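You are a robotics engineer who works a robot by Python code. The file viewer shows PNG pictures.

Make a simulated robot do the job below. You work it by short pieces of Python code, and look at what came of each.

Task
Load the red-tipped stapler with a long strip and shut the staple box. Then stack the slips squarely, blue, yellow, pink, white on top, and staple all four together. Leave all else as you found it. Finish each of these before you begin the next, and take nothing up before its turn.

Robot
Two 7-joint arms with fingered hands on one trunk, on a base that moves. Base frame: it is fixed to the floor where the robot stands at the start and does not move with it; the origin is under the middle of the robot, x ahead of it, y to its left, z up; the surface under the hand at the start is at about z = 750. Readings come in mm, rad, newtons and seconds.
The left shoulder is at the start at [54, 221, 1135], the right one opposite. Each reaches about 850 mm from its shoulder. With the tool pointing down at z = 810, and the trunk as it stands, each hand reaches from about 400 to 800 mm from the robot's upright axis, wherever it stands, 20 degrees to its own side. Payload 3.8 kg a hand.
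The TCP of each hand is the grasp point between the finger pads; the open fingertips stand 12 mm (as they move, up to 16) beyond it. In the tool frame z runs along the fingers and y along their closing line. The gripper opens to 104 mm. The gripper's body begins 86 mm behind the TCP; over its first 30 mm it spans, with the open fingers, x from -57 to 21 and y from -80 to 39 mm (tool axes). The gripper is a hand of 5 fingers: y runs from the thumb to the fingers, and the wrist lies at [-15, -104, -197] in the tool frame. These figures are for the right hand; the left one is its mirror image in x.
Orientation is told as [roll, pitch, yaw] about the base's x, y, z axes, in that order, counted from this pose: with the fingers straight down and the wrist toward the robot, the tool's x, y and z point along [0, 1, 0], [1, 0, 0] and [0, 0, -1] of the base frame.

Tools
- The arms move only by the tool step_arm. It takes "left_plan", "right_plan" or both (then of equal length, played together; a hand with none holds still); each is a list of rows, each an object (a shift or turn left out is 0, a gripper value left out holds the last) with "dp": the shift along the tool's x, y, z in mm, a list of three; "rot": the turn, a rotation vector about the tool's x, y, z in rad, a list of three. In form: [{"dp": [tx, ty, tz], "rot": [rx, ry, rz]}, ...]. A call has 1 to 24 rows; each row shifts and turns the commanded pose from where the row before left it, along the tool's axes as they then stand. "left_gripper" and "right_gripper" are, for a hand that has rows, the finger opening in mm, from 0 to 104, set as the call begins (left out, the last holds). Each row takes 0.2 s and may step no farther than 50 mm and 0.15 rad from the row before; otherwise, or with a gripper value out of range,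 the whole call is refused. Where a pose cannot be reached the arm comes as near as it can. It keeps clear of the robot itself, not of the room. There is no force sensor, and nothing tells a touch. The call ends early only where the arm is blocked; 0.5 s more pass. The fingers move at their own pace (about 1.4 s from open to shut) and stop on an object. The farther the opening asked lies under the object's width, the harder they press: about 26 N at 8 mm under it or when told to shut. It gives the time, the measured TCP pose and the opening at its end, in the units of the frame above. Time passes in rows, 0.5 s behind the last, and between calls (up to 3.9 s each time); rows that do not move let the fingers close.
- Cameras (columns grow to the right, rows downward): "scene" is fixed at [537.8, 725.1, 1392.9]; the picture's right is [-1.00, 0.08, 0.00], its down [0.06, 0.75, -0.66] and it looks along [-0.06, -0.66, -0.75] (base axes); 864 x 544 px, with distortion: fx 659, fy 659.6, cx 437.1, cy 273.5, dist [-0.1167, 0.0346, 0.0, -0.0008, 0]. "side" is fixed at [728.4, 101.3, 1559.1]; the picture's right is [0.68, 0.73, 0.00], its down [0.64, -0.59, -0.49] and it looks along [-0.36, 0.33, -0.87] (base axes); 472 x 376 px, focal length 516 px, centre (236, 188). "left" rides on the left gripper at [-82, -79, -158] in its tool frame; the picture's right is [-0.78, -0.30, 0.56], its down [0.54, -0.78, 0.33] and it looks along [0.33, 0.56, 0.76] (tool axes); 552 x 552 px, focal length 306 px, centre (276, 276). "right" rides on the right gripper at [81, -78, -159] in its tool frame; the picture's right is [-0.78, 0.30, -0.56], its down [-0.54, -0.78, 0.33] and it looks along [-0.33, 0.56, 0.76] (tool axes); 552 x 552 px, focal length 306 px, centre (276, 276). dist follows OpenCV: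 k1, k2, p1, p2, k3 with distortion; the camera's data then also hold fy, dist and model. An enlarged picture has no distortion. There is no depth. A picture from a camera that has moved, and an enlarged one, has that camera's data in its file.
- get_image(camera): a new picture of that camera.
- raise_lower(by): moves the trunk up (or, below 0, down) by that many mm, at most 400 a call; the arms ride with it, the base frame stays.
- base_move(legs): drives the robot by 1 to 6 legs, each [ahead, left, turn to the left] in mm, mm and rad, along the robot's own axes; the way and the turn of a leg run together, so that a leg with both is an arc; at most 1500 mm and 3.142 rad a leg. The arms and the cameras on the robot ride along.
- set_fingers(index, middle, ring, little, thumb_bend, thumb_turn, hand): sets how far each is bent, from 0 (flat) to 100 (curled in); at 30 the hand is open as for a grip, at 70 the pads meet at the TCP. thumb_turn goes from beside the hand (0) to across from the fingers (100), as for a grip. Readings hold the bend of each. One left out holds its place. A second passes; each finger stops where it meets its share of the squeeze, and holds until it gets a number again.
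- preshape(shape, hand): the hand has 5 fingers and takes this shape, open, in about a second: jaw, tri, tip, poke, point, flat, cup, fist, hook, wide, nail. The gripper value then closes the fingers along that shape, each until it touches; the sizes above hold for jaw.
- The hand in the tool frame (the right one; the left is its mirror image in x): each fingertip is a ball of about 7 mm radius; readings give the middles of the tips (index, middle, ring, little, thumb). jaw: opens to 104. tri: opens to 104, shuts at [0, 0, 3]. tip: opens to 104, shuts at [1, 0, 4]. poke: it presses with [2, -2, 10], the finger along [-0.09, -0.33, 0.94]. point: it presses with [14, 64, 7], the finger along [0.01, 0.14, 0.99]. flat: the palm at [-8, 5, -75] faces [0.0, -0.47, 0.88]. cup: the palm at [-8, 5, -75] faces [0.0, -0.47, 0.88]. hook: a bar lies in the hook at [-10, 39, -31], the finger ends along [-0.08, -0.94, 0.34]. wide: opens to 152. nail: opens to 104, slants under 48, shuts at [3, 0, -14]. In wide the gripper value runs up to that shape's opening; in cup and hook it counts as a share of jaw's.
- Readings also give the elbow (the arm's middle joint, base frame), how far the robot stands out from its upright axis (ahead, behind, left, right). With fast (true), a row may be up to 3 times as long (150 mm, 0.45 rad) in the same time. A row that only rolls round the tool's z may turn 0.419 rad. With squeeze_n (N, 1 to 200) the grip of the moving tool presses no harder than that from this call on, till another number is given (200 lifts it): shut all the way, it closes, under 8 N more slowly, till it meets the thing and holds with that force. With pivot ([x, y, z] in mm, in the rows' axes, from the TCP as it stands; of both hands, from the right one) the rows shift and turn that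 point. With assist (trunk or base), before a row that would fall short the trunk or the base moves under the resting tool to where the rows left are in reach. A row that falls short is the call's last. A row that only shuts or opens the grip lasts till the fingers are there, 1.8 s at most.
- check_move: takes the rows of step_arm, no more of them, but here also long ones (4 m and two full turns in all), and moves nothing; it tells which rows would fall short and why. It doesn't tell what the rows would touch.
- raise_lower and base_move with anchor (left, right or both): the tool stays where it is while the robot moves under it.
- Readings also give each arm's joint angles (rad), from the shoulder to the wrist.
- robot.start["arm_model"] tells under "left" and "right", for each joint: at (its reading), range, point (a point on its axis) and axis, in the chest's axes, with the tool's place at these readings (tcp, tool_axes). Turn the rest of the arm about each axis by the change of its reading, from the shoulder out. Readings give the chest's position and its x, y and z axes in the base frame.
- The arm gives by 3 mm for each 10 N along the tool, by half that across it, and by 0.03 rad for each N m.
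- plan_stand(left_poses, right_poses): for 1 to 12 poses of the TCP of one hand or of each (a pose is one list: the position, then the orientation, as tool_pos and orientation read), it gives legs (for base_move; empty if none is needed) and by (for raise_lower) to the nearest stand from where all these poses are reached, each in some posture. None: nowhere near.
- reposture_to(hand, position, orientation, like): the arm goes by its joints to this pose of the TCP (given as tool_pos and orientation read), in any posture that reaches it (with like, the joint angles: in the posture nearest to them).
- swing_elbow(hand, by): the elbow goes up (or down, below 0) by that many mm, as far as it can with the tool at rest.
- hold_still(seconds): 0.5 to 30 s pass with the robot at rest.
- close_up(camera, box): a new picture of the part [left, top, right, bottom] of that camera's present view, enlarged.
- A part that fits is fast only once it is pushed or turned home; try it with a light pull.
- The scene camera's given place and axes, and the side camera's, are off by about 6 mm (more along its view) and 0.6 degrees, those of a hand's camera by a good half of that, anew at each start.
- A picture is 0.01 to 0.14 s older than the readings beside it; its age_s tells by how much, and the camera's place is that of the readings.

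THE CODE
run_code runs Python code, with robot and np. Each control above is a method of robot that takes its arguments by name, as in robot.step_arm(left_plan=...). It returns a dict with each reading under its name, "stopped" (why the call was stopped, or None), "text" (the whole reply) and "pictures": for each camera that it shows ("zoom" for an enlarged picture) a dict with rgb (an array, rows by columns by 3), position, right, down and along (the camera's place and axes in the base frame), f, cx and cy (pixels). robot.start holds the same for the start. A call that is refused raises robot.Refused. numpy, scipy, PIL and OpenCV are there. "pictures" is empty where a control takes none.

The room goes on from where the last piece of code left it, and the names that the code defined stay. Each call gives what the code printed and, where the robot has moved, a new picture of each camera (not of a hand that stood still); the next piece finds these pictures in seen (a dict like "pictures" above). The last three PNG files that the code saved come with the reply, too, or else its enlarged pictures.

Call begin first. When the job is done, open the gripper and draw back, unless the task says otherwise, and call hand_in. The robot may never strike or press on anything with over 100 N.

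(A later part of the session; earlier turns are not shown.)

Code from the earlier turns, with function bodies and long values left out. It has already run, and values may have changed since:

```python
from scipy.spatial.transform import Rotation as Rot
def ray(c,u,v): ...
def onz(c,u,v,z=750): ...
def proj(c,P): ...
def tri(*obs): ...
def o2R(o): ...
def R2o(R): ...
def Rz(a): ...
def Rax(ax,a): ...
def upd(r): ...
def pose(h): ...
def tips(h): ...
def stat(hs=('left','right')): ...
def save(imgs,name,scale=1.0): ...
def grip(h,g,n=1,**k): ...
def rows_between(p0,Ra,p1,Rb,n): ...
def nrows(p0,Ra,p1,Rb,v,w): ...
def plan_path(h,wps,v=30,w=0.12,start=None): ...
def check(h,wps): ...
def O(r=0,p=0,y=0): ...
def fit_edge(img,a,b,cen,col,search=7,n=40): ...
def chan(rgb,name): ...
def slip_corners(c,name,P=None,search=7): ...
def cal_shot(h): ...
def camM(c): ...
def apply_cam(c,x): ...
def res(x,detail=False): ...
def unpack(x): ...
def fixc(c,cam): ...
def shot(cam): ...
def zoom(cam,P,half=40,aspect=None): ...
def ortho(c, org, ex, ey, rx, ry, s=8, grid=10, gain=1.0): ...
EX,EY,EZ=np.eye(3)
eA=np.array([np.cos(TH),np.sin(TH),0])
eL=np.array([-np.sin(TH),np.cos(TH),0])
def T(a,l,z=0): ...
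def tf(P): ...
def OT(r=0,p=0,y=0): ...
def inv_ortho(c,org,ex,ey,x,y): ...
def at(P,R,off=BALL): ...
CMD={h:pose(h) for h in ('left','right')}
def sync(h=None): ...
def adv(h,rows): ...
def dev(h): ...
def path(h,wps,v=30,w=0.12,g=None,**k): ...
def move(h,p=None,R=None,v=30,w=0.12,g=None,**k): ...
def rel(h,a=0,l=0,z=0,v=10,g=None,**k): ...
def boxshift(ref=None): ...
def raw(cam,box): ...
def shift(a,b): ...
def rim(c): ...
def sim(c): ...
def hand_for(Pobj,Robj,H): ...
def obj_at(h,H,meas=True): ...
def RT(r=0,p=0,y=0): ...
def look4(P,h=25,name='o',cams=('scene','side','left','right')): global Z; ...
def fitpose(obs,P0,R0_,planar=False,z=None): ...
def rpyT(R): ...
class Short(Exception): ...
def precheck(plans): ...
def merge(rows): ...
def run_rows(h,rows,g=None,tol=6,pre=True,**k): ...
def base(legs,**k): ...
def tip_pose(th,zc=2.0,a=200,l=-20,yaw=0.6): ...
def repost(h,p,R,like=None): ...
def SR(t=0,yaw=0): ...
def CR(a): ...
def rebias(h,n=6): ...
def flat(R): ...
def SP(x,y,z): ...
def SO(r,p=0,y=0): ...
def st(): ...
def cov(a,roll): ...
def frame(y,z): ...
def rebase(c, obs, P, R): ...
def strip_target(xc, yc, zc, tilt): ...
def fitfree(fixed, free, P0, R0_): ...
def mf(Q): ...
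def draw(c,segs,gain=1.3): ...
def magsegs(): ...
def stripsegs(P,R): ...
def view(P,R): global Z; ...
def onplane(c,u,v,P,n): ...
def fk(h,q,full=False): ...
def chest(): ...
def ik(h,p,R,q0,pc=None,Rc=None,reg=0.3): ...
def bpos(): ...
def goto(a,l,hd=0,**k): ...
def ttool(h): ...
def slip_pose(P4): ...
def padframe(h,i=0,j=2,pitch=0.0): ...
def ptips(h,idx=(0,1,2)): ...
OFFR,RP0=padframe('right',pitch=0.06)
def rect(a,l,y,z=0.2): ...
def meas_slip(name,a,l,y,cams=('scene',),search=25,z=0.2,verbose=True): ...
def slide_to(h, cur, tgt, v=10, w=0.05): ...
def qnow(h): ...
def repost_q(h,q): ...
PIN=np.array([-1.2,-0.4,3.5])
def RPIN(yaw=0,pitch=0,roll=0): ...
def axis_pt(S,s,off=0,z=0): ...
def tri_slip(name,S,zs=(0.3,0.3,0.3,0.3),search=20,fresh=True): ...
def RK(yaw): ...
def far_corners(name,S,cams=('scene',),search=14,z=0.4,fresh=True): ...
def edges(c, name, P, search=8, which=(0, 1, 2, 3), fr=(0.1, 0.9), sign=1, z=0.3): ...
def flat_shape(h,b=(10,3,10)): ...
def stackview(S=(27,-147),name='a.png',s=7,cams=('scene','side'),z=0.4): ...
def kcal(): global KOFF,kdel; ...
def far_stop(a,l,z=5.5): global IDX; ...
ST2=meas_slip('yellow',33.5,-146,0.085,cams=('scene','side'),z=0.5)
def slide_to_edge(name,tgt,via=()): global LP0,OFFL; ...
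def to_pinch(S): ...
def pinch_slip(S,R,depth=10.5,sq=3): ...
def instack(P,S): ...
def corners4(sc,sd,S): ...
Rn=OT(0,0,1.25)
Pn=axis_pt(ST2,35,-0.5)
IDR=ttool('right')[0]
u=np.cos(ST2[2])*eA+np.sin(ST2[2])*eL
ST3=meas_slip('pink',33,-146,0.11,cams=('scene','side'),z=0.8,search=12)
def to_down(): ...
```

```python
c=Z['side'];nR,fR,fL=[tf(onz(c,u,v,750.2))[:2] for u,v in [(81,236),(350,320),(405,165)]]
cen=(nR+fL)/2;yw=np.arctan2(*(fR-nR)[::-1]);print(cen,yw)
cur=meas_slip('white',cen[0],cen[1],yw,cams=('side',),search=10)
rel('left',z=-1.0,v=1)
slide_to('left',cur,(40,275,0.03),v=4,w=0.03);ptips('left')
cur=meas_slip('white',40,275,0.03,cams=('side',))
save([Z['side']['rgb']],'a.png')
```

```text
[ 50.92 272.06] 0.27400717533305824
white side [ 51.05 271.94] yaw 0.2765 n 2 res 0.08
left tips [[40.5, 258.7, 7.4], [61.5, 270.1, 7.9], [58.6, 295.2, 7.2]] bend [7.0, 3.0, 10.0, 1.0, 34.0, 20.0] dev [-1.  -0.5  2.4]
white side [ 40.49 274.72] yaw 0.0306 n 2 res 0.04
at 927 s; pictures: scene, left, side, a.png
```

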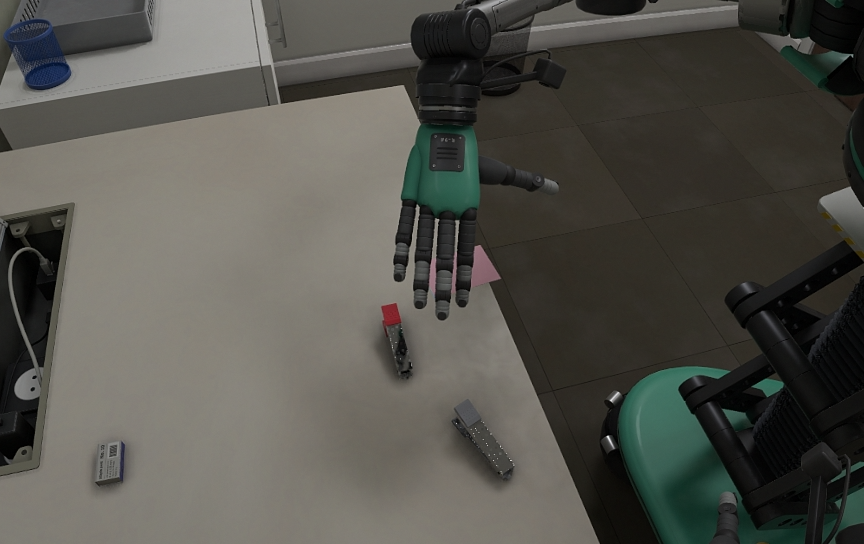

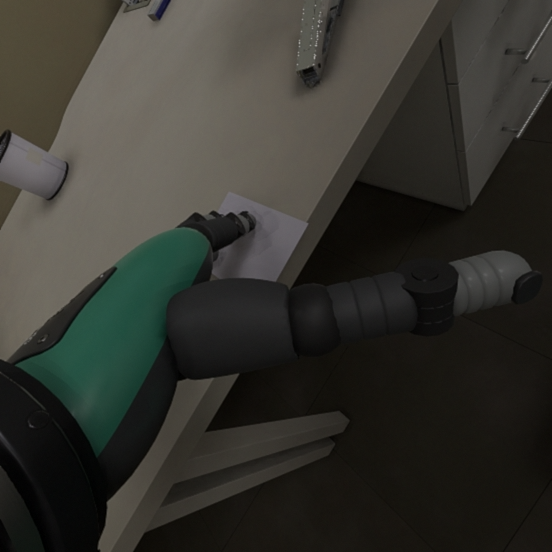

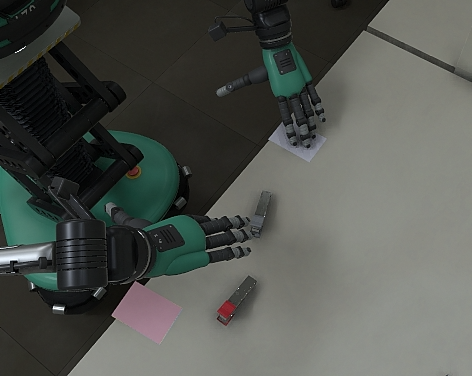

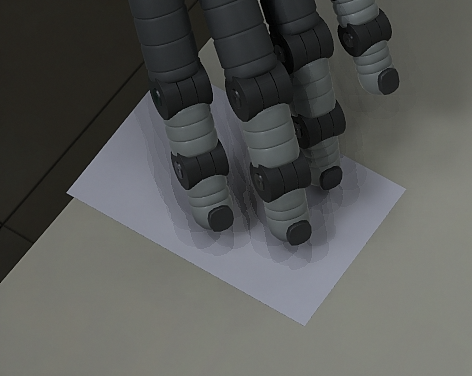

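```python
slide_to('left',cur,(21,275,0.03),v=4)
rel('left',z=10,v=3);rel('left',z=70,v=15)
WH=meas_slip('white',18,275,0.04,cams=('side',))
save([Z['side']['rgb']],'a.png')
if WH is not None: Rp=to_pinch(WH)
```

```text
white side [ 18.47 276.83] yaw 0.1017 n 4 res 0.23
base at [-571.04   72.31   -0.  ]
left [267.4, 550.4, 753.6] [-1.603, -1.491, 1.838] gap 19.5 tip [61.0, 93.0, 95.0, 96.0, 63.0, 100.0] q [-0.105, 0.218, -0.255, 1.58, 0.468, 1.079, -0.304] elb [-223.1, 533.1, 792.1]
base [-175.2, 263.5, 0.179] chest [-140.6, 265.6, 1083.3] t 943.8
at 944 s; pictures: scene, right, left, side, a.png
```

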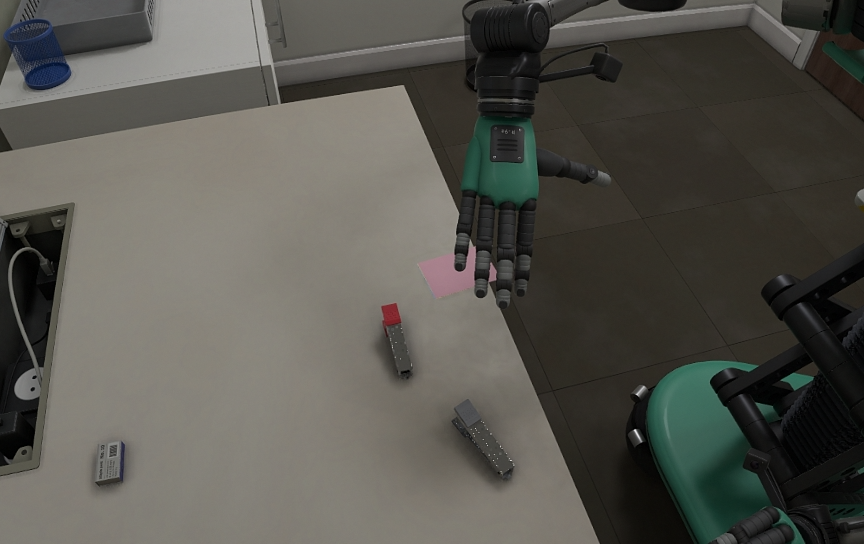

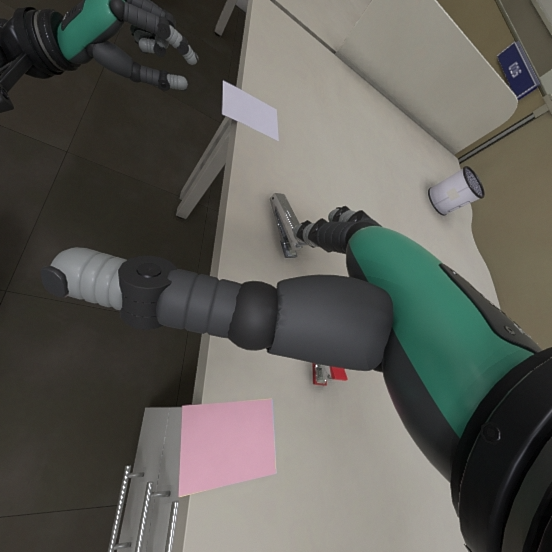

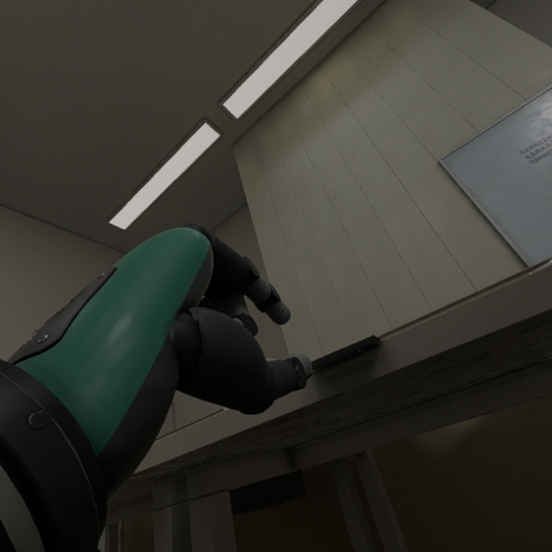

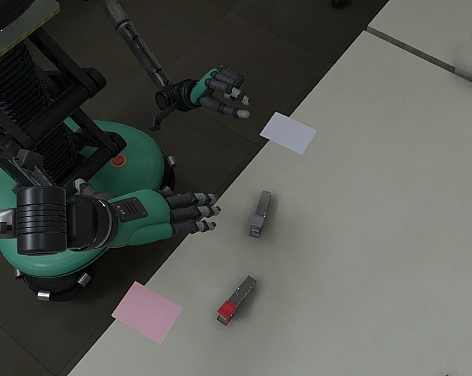

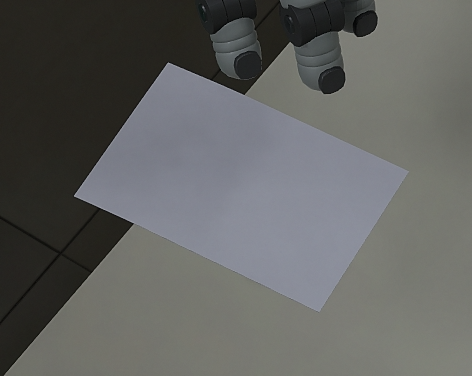

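```python
pinch_slip(WH,Rp)
```

```text
rebias left [-0.15 -0.19  0.46]
left tips [[-16.3, 276.7, 20.0], [-17.5, 273.5, -16.9]] bend [61.0, 93.0, 95.0, 96.0, 63.0, 100.0] dev [-0.2  0.5 -0.3]
left tips [[-15.0, 274.6, 7.8], [-16.8, 274.9, -5.9]] bend [67.0, 97.0, 98.0, 100.0, 70.0, 100.0] dev [-0.4  0.5 -0.5]
left tips [[-14.0, 274.7, 53.4], [-15.8, 275.1, 39.7]] bend [67.0, 97.0, 99.0, 100.0, 70.0, 100.0] dev [0.5 0.7 0.1]
at 955 s; pictures: scene, left, side, o1.png
```

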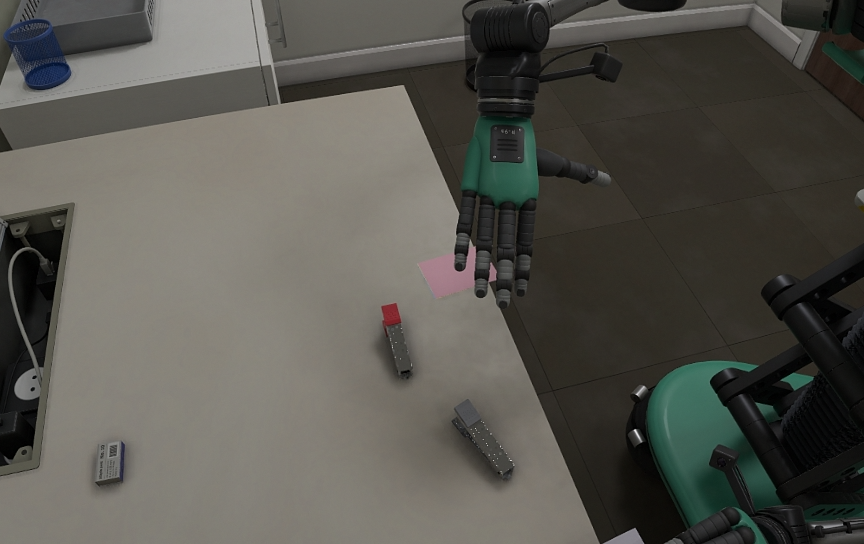

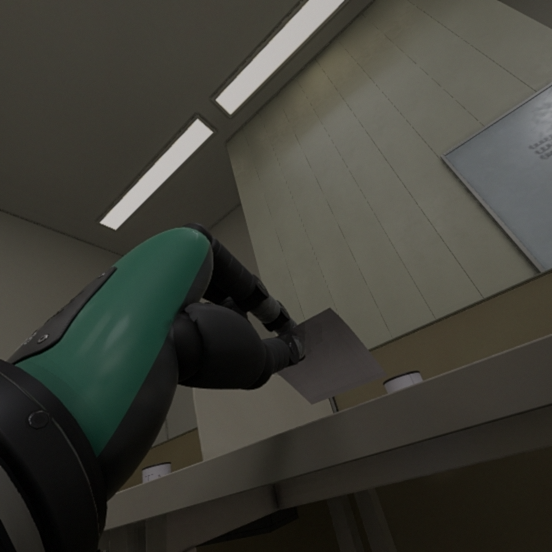

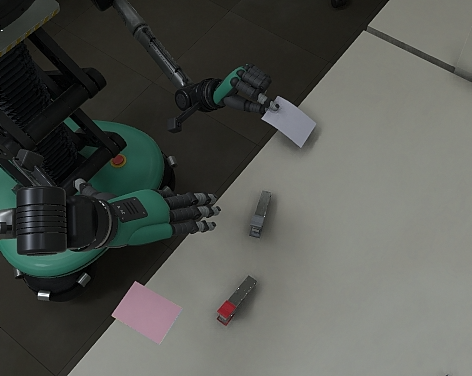

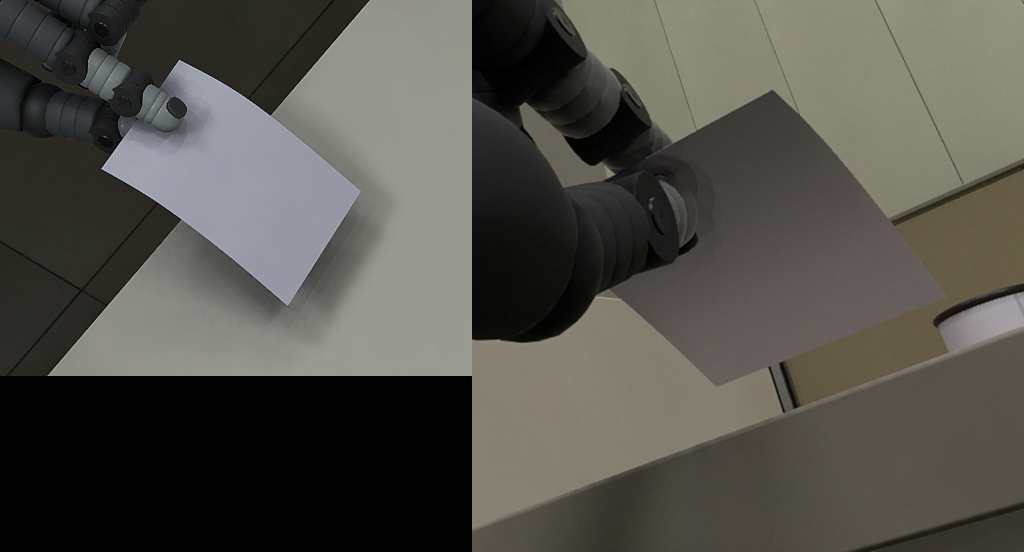

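```python
rel('left',z=55,v=8)
goto(-560,-335)
ST3=meas_slip('pink',32.5,-146.5,0.122,cams=('side',),z=0.8,search=10) if False else ST3
yp=(WH[2]-0.05)+(ST3[2]-WH[2])
Rp=RPIN(yp,0,0.13)
move('left',at(axis_pt(ST3,-32.0,z=50),Rp,PIN),Rp,v=8,w=0.04)
rebias('left',4);ptips('left',(0,4))
look4(T(35,-146,20),62,'o',cams=('scene','side'))
```

```text
base at [-559.6  -337.5     0.01]
rebias left [-0.52  0.33 -0.05]
left tips [[1.8, -149.5, 56.0], [-0.0, -148.8, 42.3]] bend [67.0, 97.0, 99.0, 100.0, 70.0, 100.0] dev [-0.4 -0.1 -0.1]
at 965 s; pictures: scene, right, left, side, o1.png
```

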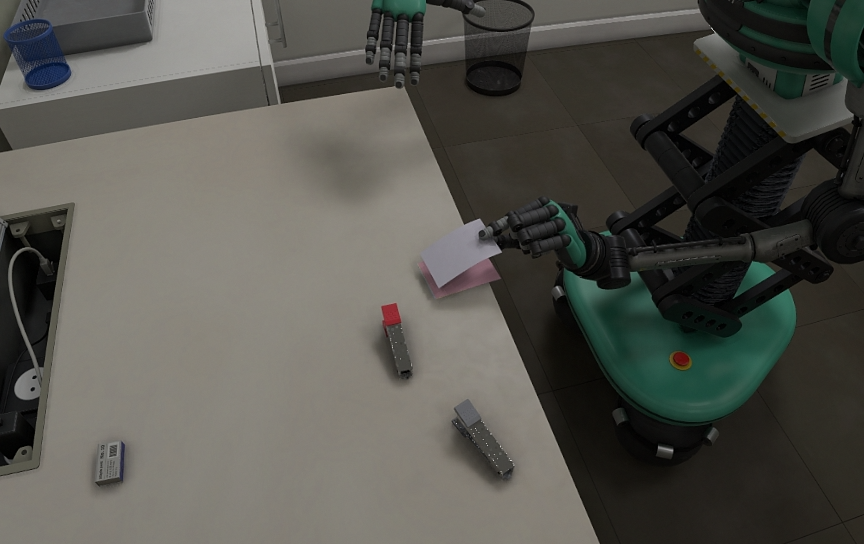

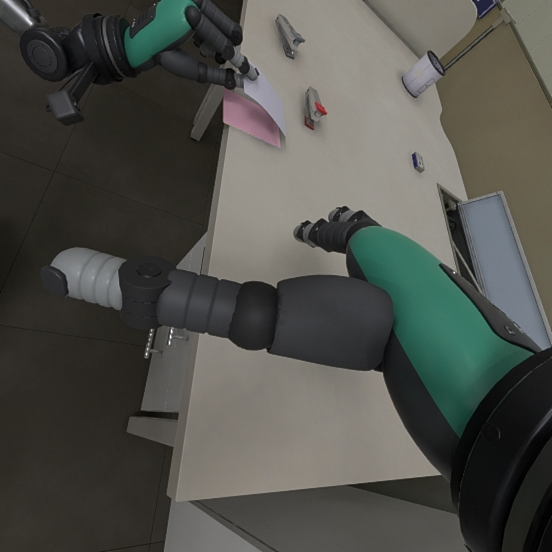

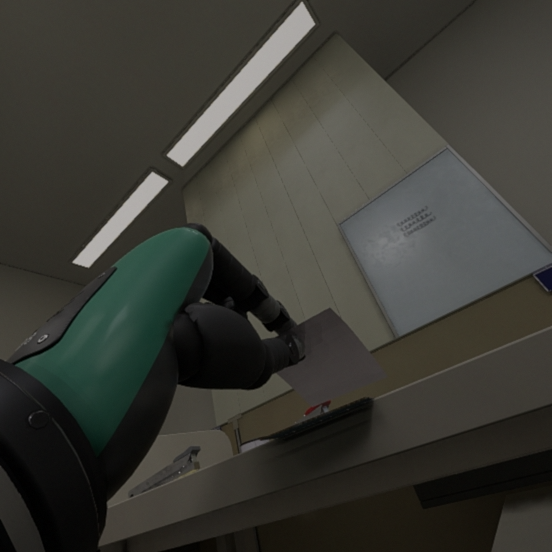

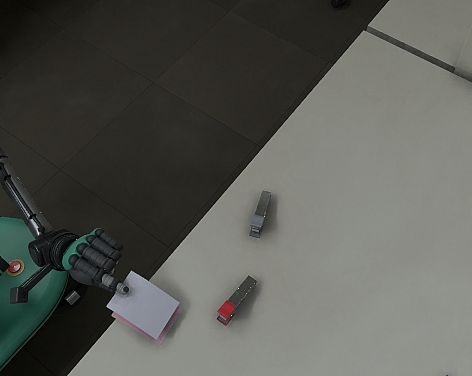

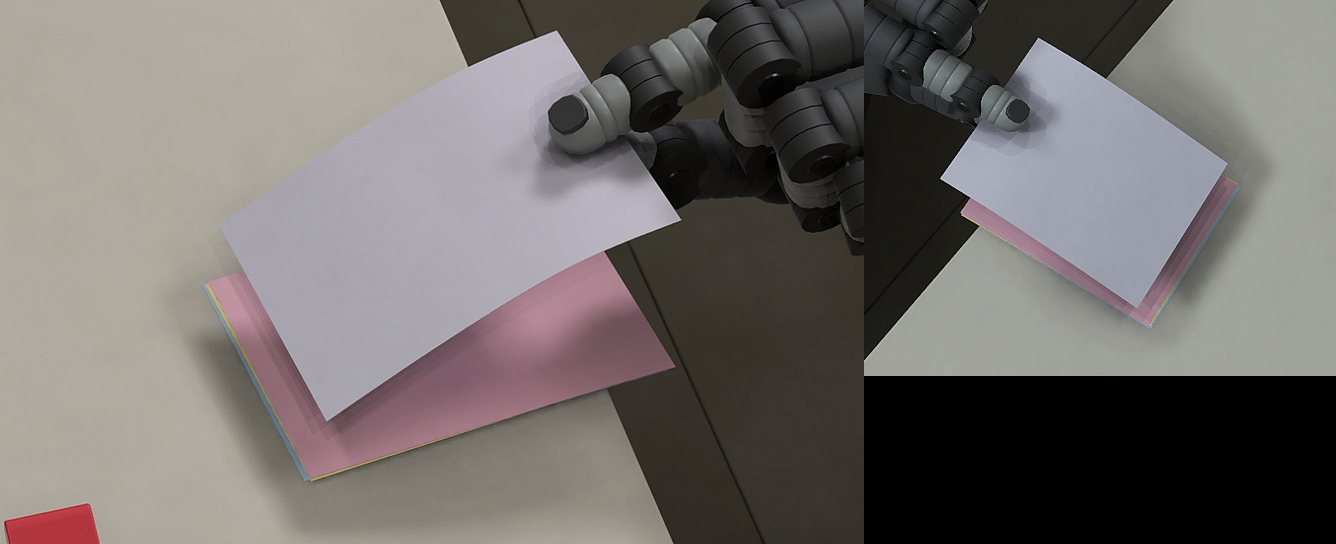

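```python
C=corners4([(328,421),(681,220),(556,31),(221,227)],[(1227,164),(1038,38),(941,179),(1138,308)],ST3)
```

```text
farL [41.8 33.4 20.6] [0.05 0.05]
nearL [-42.7  32.8  51.4] [0.11 0.11]
nearR [-41.8 -32.   51.9] [0.02 0.02]
farR [ 42.5 -31.   20. ] [0.14 0.14]
far mid [42.17  1.19 20.26] near mid [-42.29   0.4   51.64] yaw axis 0.0093 yaw far edge 0.0105 yaw near edge 0.0142
at 965 s; pictures: none, as the robot has not moved
```

```python
yp-=0.006
Rp=RPIN(yp,0.0,0.13)
move('left',at(axis_pt(ST3,-30.4,-0.1,z=36),Rp,PIN),Rp,v=3,w=0.03)
Rp=RPIN(yp,0.04,0.13)
move('left',at(axis_pt(ST3,-30.2,-0.1,z=23.0),Rp,PIN),Rp,v=1.5,w=0.03);ptips('left',(0,4))
look4(T(35,-146,10),58,'o',cams=('scene','side'))
cl=zoom('left',T(-5,-146,8),50,1.0);save([np.clip(cl['rgb']*1.7,0,255)],'a.png')
```

```text
left tips [[4.9, -150.0, 29.4], [2.5, -149.3, 15.8]] bend [67.0, 97.0, 99.0, 100.0, 70.0, 100.0] dev [ 0.2 -0.3  0.4]
at 969 s; pictures: scene, left, side, o1.png, a.png
```

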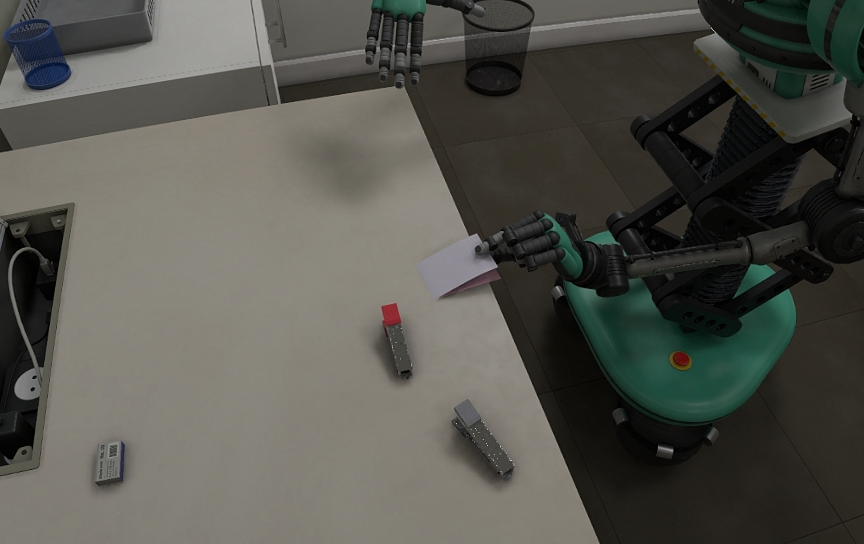

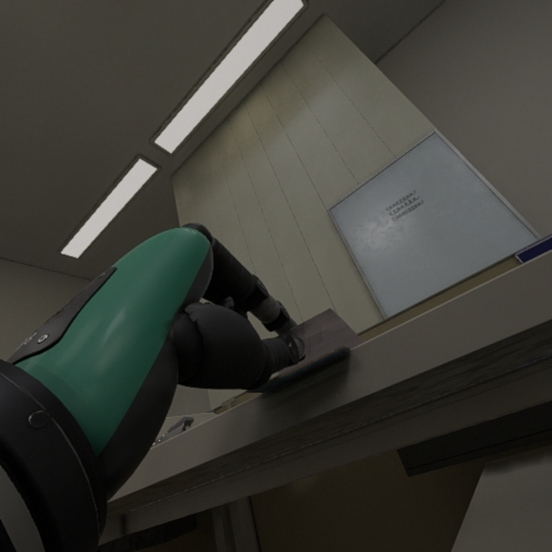

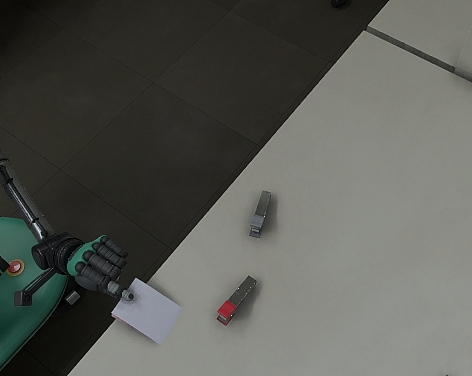

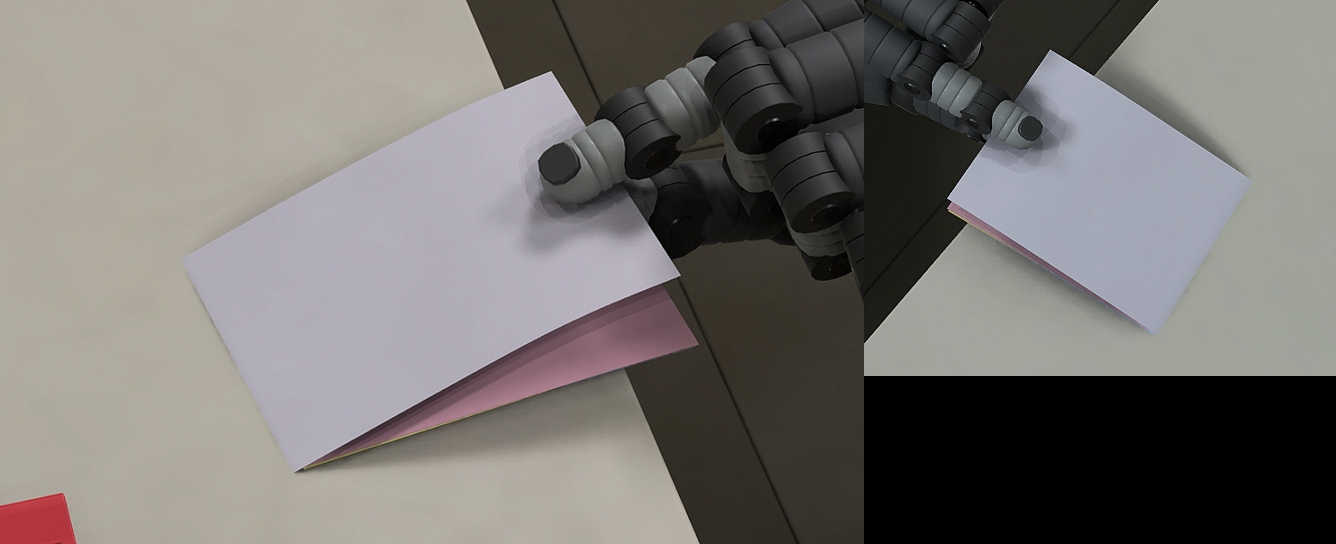

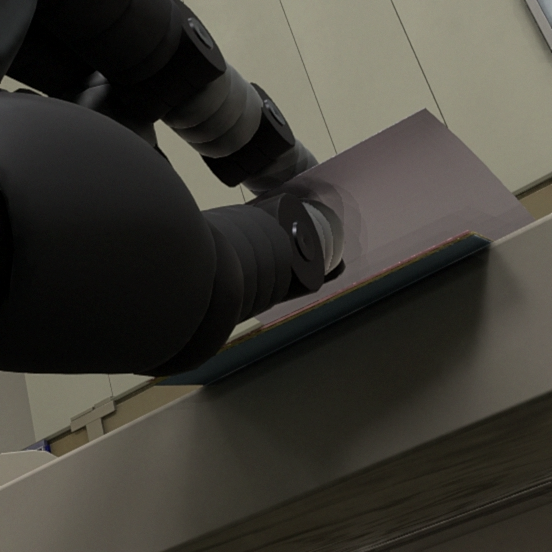

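```python
C=corners4([(297,473),(681,276),(551,71),(183,259)],[(1251,181),(1050,51),(948,200),(1154,334)],ST3)
print('p nearL',instack(onz(Z['scene'],699,344,750.8),ST3).round(1),'p nearR',instack(onz(Z['side'],948-864,209,750.8),ST3).round(1))
c1=zoom('scene',axis_pt(ST3,40,28),14);c2=zoom('side',axis_pt(ST3,40,-28),20,1.0)
save([c1['rgb'],c2['rgb']],'a.png')
```

```text
farL [47.1 32.6 -0.4] [0.03 0.03]
nearL [-39.6  32.1  24.3] [0. 0.]
nearR [-39.1 -32.9  24.6] [0.13 0.13]
farR [ 47.3 -32.6  -0.4] [0.35 0.35]
far mid [47.17  0.03 -0.4 ] near mid [-39.35  -0.37  24.48] yaw axis 0.0046 yaw far edge 0.0025 yaw near edge 0.0080
p nearL [-45.5  32.7   0.8] p nearR [-45.5 -32.6   0.8]
at 969 s; pictures: a.png
```

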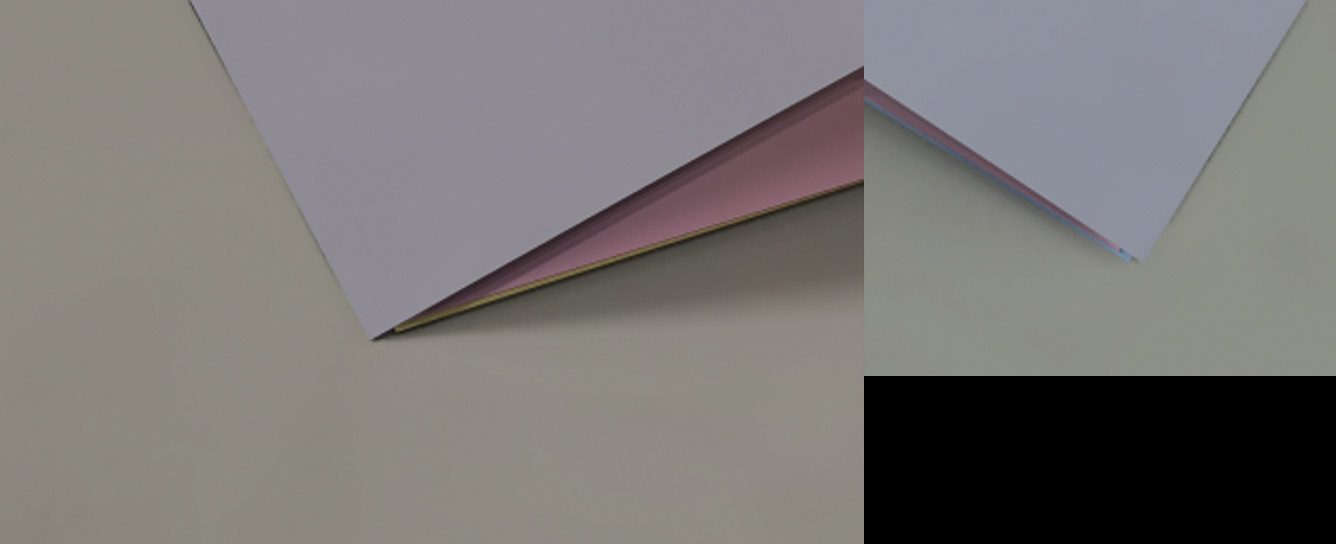

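```python
IDR=ttool('right')[0];Pn=axis_pt(ST3,35,-0.3)
path('right',[(at(Pn+[0,0,90],Rn,IDR),Rn),(at(Pn+[0,0,28],Rn,IDR),Rn)],v=25,w=0.08)
rebias('right',4);IDR=ttool('right')[0]
for z in (13,9.8,7.3):
    move('right',at(Pn+[0,0,z],Rn,IDR),Rn,v=2);ptips('right',(0,))
look4(T(35,-146,5),58,'p',cams=('scene','right'))
```

```text
rebias right [ 0.49  0.28 -0.25]
right tips [[65.8, -141.4, 11.7]] bend [14.0, 0.0, 0.0, 0.0, 34.0, 21.0] dev [-1.2  1.  -1.1]
right tips [[65.6, -141.6, 9.2]] bend [14.0, 0.0, 0.0, 0.0, 34.0, 21.0] dev [-1.4  0.9 -0.4]
right tips [[67.1, -139.9, 7.0]] bend [14.0, 0.0, 0.0, 0.0, 34.0, 21.0] dev [0.  2.6 0. ]
at 978 s; pictures: scene, right, side, p1.png
```

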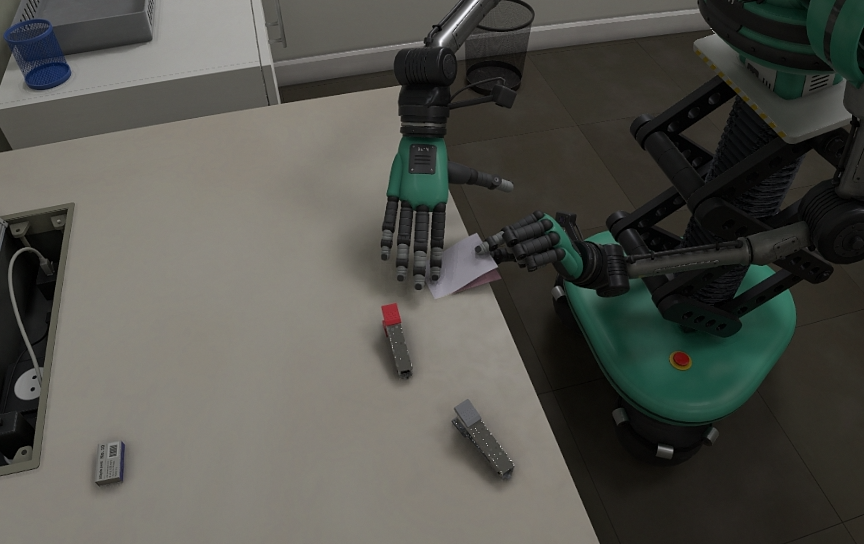

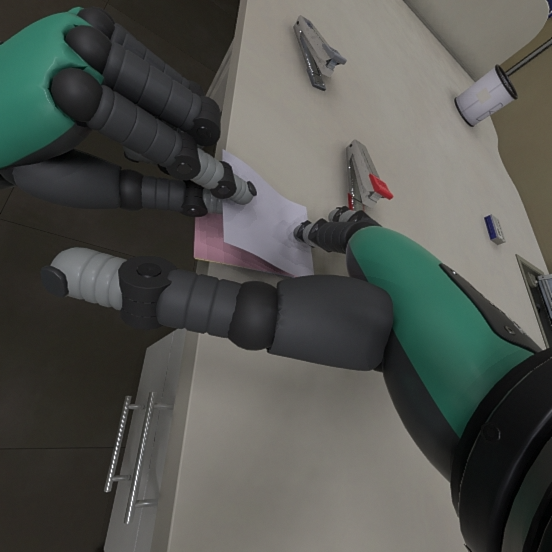

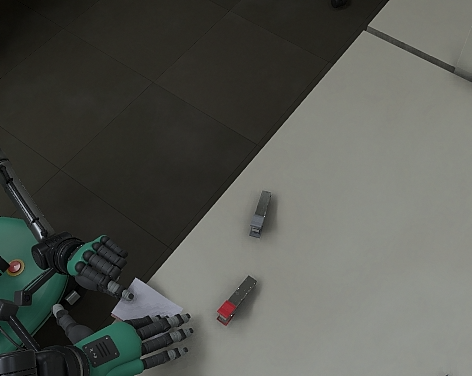

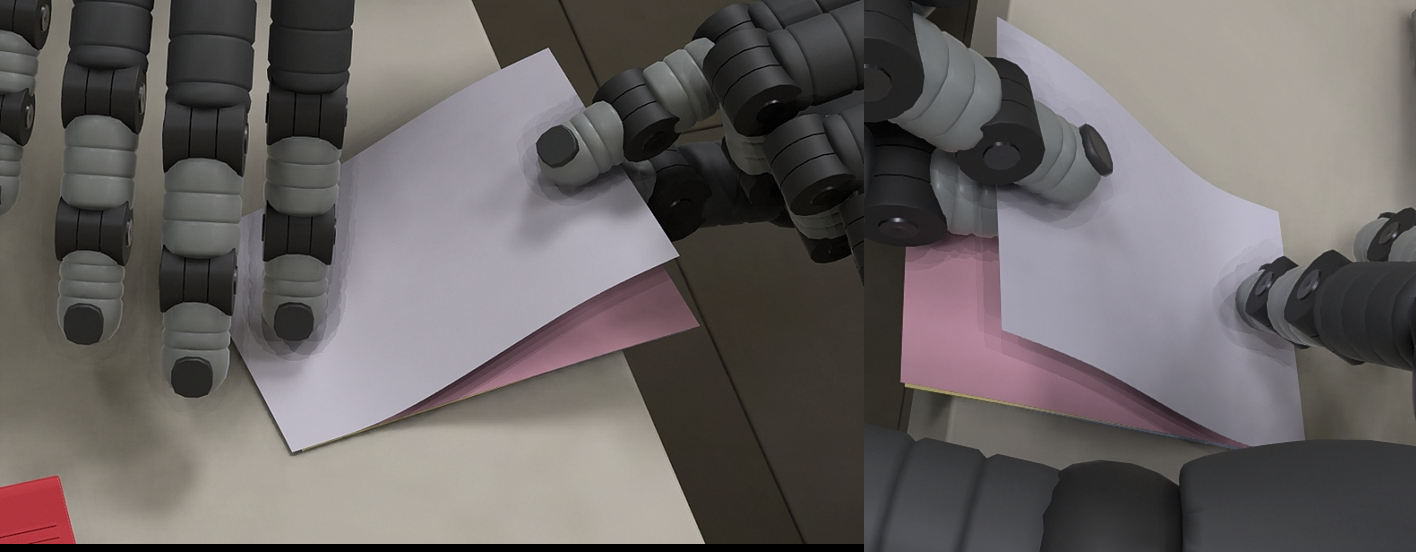

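```python
rel('left',z=1.5,v=1)
grip('left',12,5,squeeze_n=3);ptips('left',(0,4))
u=np.cos(ST3[2])*eA+np.sin(ST3[2])*eL
move('left',CMD['left'][0]-16*u+2*EZ,None,v=3)
move('left',CMD['left'][0]-50*u,None,v=8)
rel('right',z=8,v=2);rel('right',z=80,v=15);rel('right',l=-170,a=-40,z=30,v=30)
stackview(S=(33,-146))
ST4=meas_slip('white',33.5,-146.5,0.122,cams=('scene','side'),z=1.0,search=10)
```

```text
left tips [[3.9, -148.9, 38.6], [2.5, -149.7, 10.6]] bend [65.0, 93.0, 95.0, 96.0, 65.0, 100.0] dev [0.7 0.3 0.6]
white scene [  32.62 -146.73] yaw 0.1269 n 4 res 0.18
white side [  32.46 -147.04] yaw 0.1250 n 4 res 0.55
at 988 s; pictures: scene, right, left, side, a.png
```

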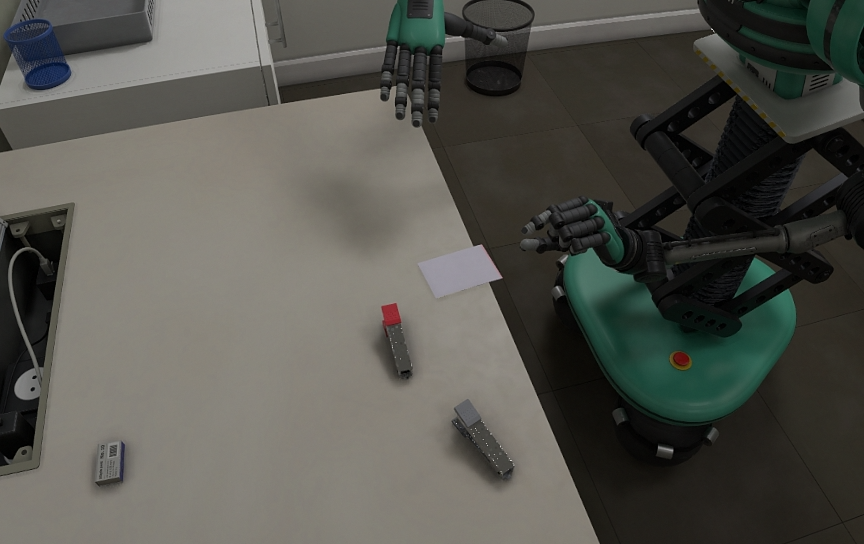

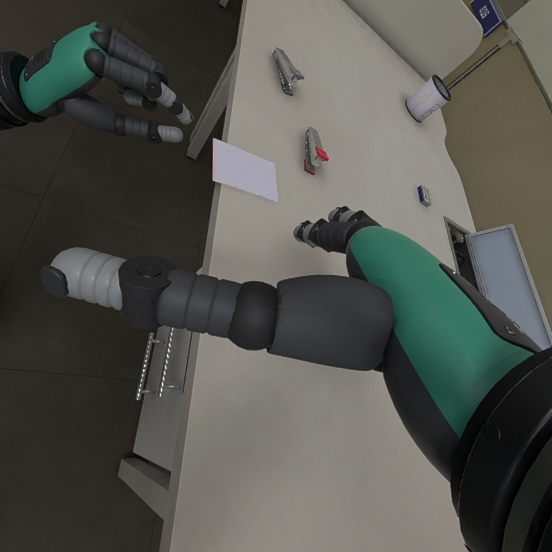

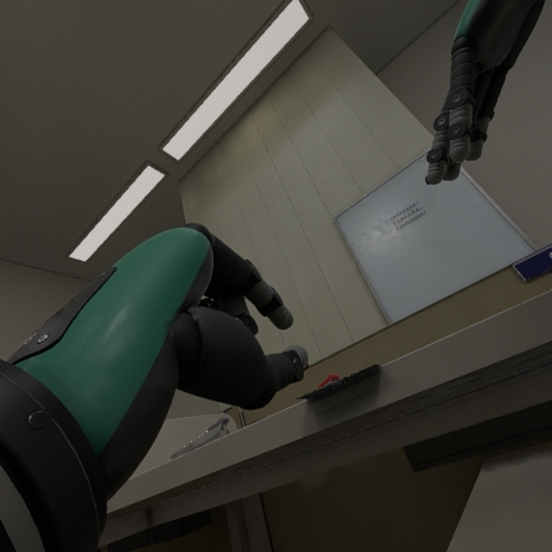

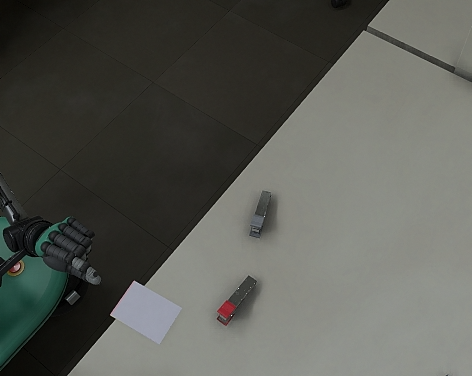

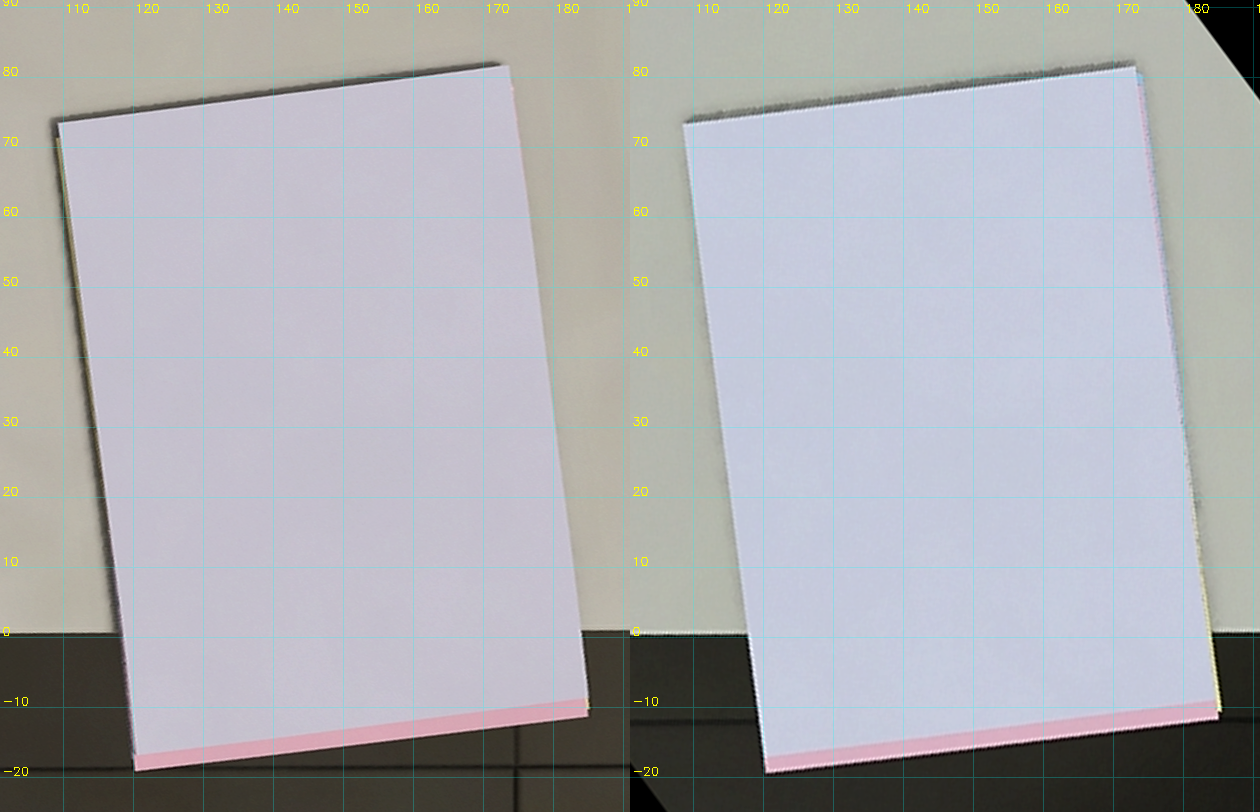

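```python
rel('left',a=-30,l=150,z=20,v=25)
for i in range(2): upd(robot.set_fingers(index=10,middle=2,ring=10,hand='right'))
upd(robot.hold_still(seconds=0.5));print(ttool('right').round(1).tolist())
def pads_on(S,hyaw,ds=(8,0),z=5.8):
    global OFFR
    OFFR,RP0=padframe('right',pitch=0.0)
    R=Rz(hyaw)@RP0;P=T(S[0]+ds[0],S[1]+ds[1],0)
    path('right',[(at(P+[0,0,80],R,OFFR),R),(at(P+[0,0,22],R,OFFR),R)],v=25,w=0.1)
    rebias('right',4)
    OFFR,RP0=padframe('right',pitch=0.0);R=Rz(hyaw)@RP0
    for zz in (12,8.5,z):
        move('right',at(P+[0,0,zz],R,OFFR),R,v=2.5,w=0.04);ptips('right')
pads_on(ST4,0.12,ds=(0,0))
slide_to('right',ST4,(58,-150,ST4[2]+0.3),v=3,w=0.03);ptips('right')
look4(T(58,-150,0),66,'o',cams=('scene','side'))
```

```text
[[9.2, 81.3, -8.9], [-10.1, 104.0, -17.3], [-30.5, 87.3, -13.0], [-55.6, 76.6, -37.3], [99.5, -44.5, -55.4]]
rebias right [-1.21  0.67  0.26]
right tips [[25.7, -127.5, 9.4], [51.0, -144.3, 17.4], [36.7, -166.3, 12.3]] bend [13.0, 2.0, 10.0, 0.0, 34.0, 21.0] dev [ 0.   0.5 -0. ]
right tips [[27.9, -128.4, 7.3], [52.2, -145.3, 14.1], [38.0, -167.3, 9.0]] bend [12.0, 2.0, 10.0, 0.0, 34.0, 21.0] dev [ 1.3 -0.6  0.2]
right tips [[26.2, -128.5, 7.5], [51.4, -144.6, 14.3], [37.3, -166.6, 9.0]] bend [12.0, 2.0, 10.0, 0.0, 34.0, 21.0] dev [0.6 0.1 2.6]
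right tips [[47.4, -132.5, 7.4], [75.0, -141.5, 14.0], [67.9, -166.7, 8.7]] bend [11.0, 2.0, 10.0, 0.0, 34.0, 21.0] dev [0.  1.1 2.7]
at 1005 s; pictures: scene, right, left, side, o1.png
```

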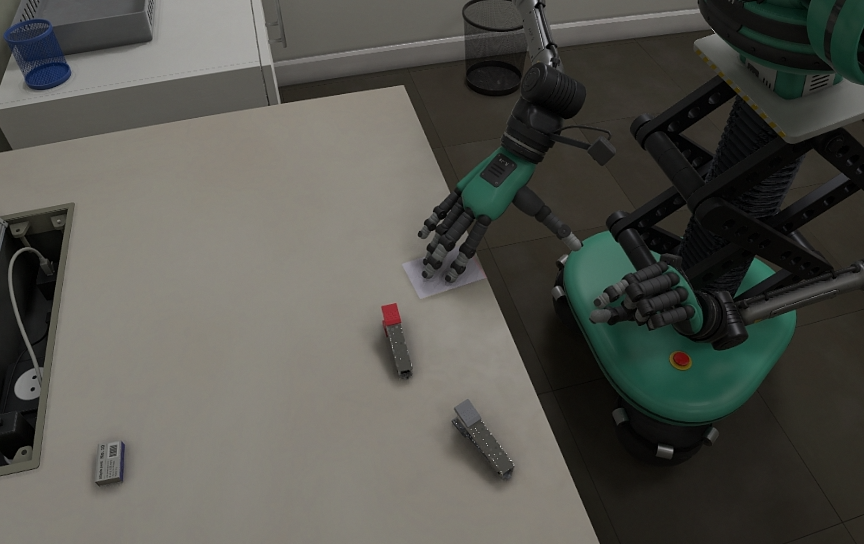

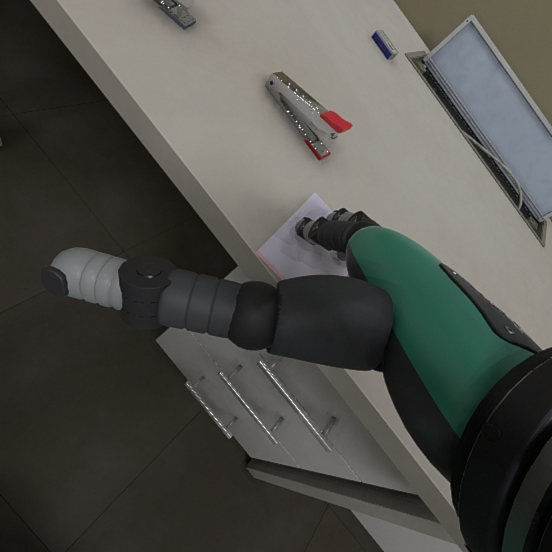

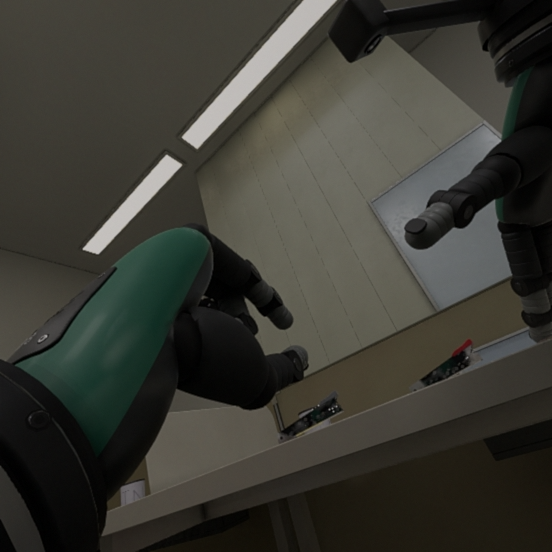

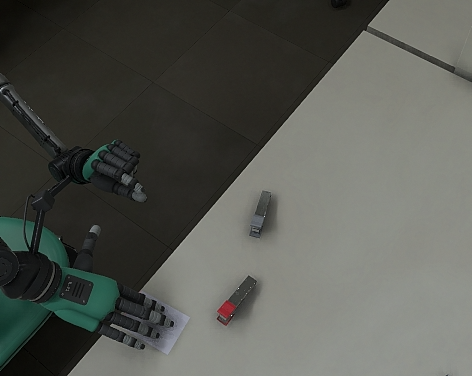

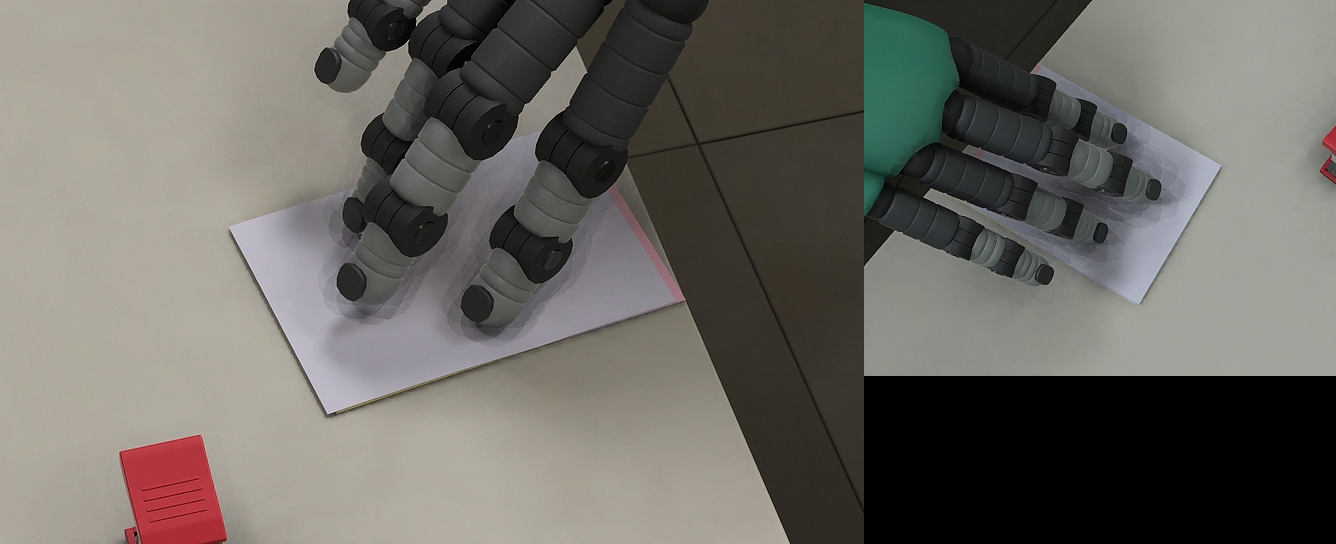

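```python
def lower_ring(h,dz):
    t=np.array(tips(h));d=t[2]-t[0];d[2]=0;Ln=np.linalg.norm(d);ax=np.cross(EZ,d/Ln)
    D=Rot.from_rotvec(ax*dz/Ln).as_matrix();p,R=CMD[h];move(h,t[0]+D@(p-t[0]),D@R,v=2,w=0.03)
lower_ring('right',2.2);ptips('right')
cur=meas_slip('white',50,-150,0.13,cams=('scene',),z=1.0,search=22)
if cur is None: cur=np.array([50,-150,0.13])
slide_to('right',cur,(60,-152,cur[2]+0.3),v=3,w=0.03);ptips('right')
m=meas_slip('white',60,-152,cur[2]+0.3,cams=('scene',),z=1.0,search=22)
save([Z['scene']['rgb']],'a.png')
```

```text
right tips [[48.0, -132.5, 7.5], [75.7, -141.6, 13.1], [68.9, -167.0, 7.9]] bend [11.0, 2.0, 9.0, 0.0, 34.0, 21.0] dev [0.9 0.6 2.7]
white scene [  53.74 -151.39] yaw 0.1696 n 2 res 0.10
right tips [[47.8, -135.0, 7.0], [77.0, -135.7, 12.5], [78.4, -161.6, 7.9]] bend [11.0, 2.0, 9.0, 0.0, 34.0, 21.0] dev [-0.7  1.7  1.9]
white scene [  59.22 -151.78] yaw 0.4700 n 2 res 0.05
at 1008 s; pictures: scene, right, side, a.png
```

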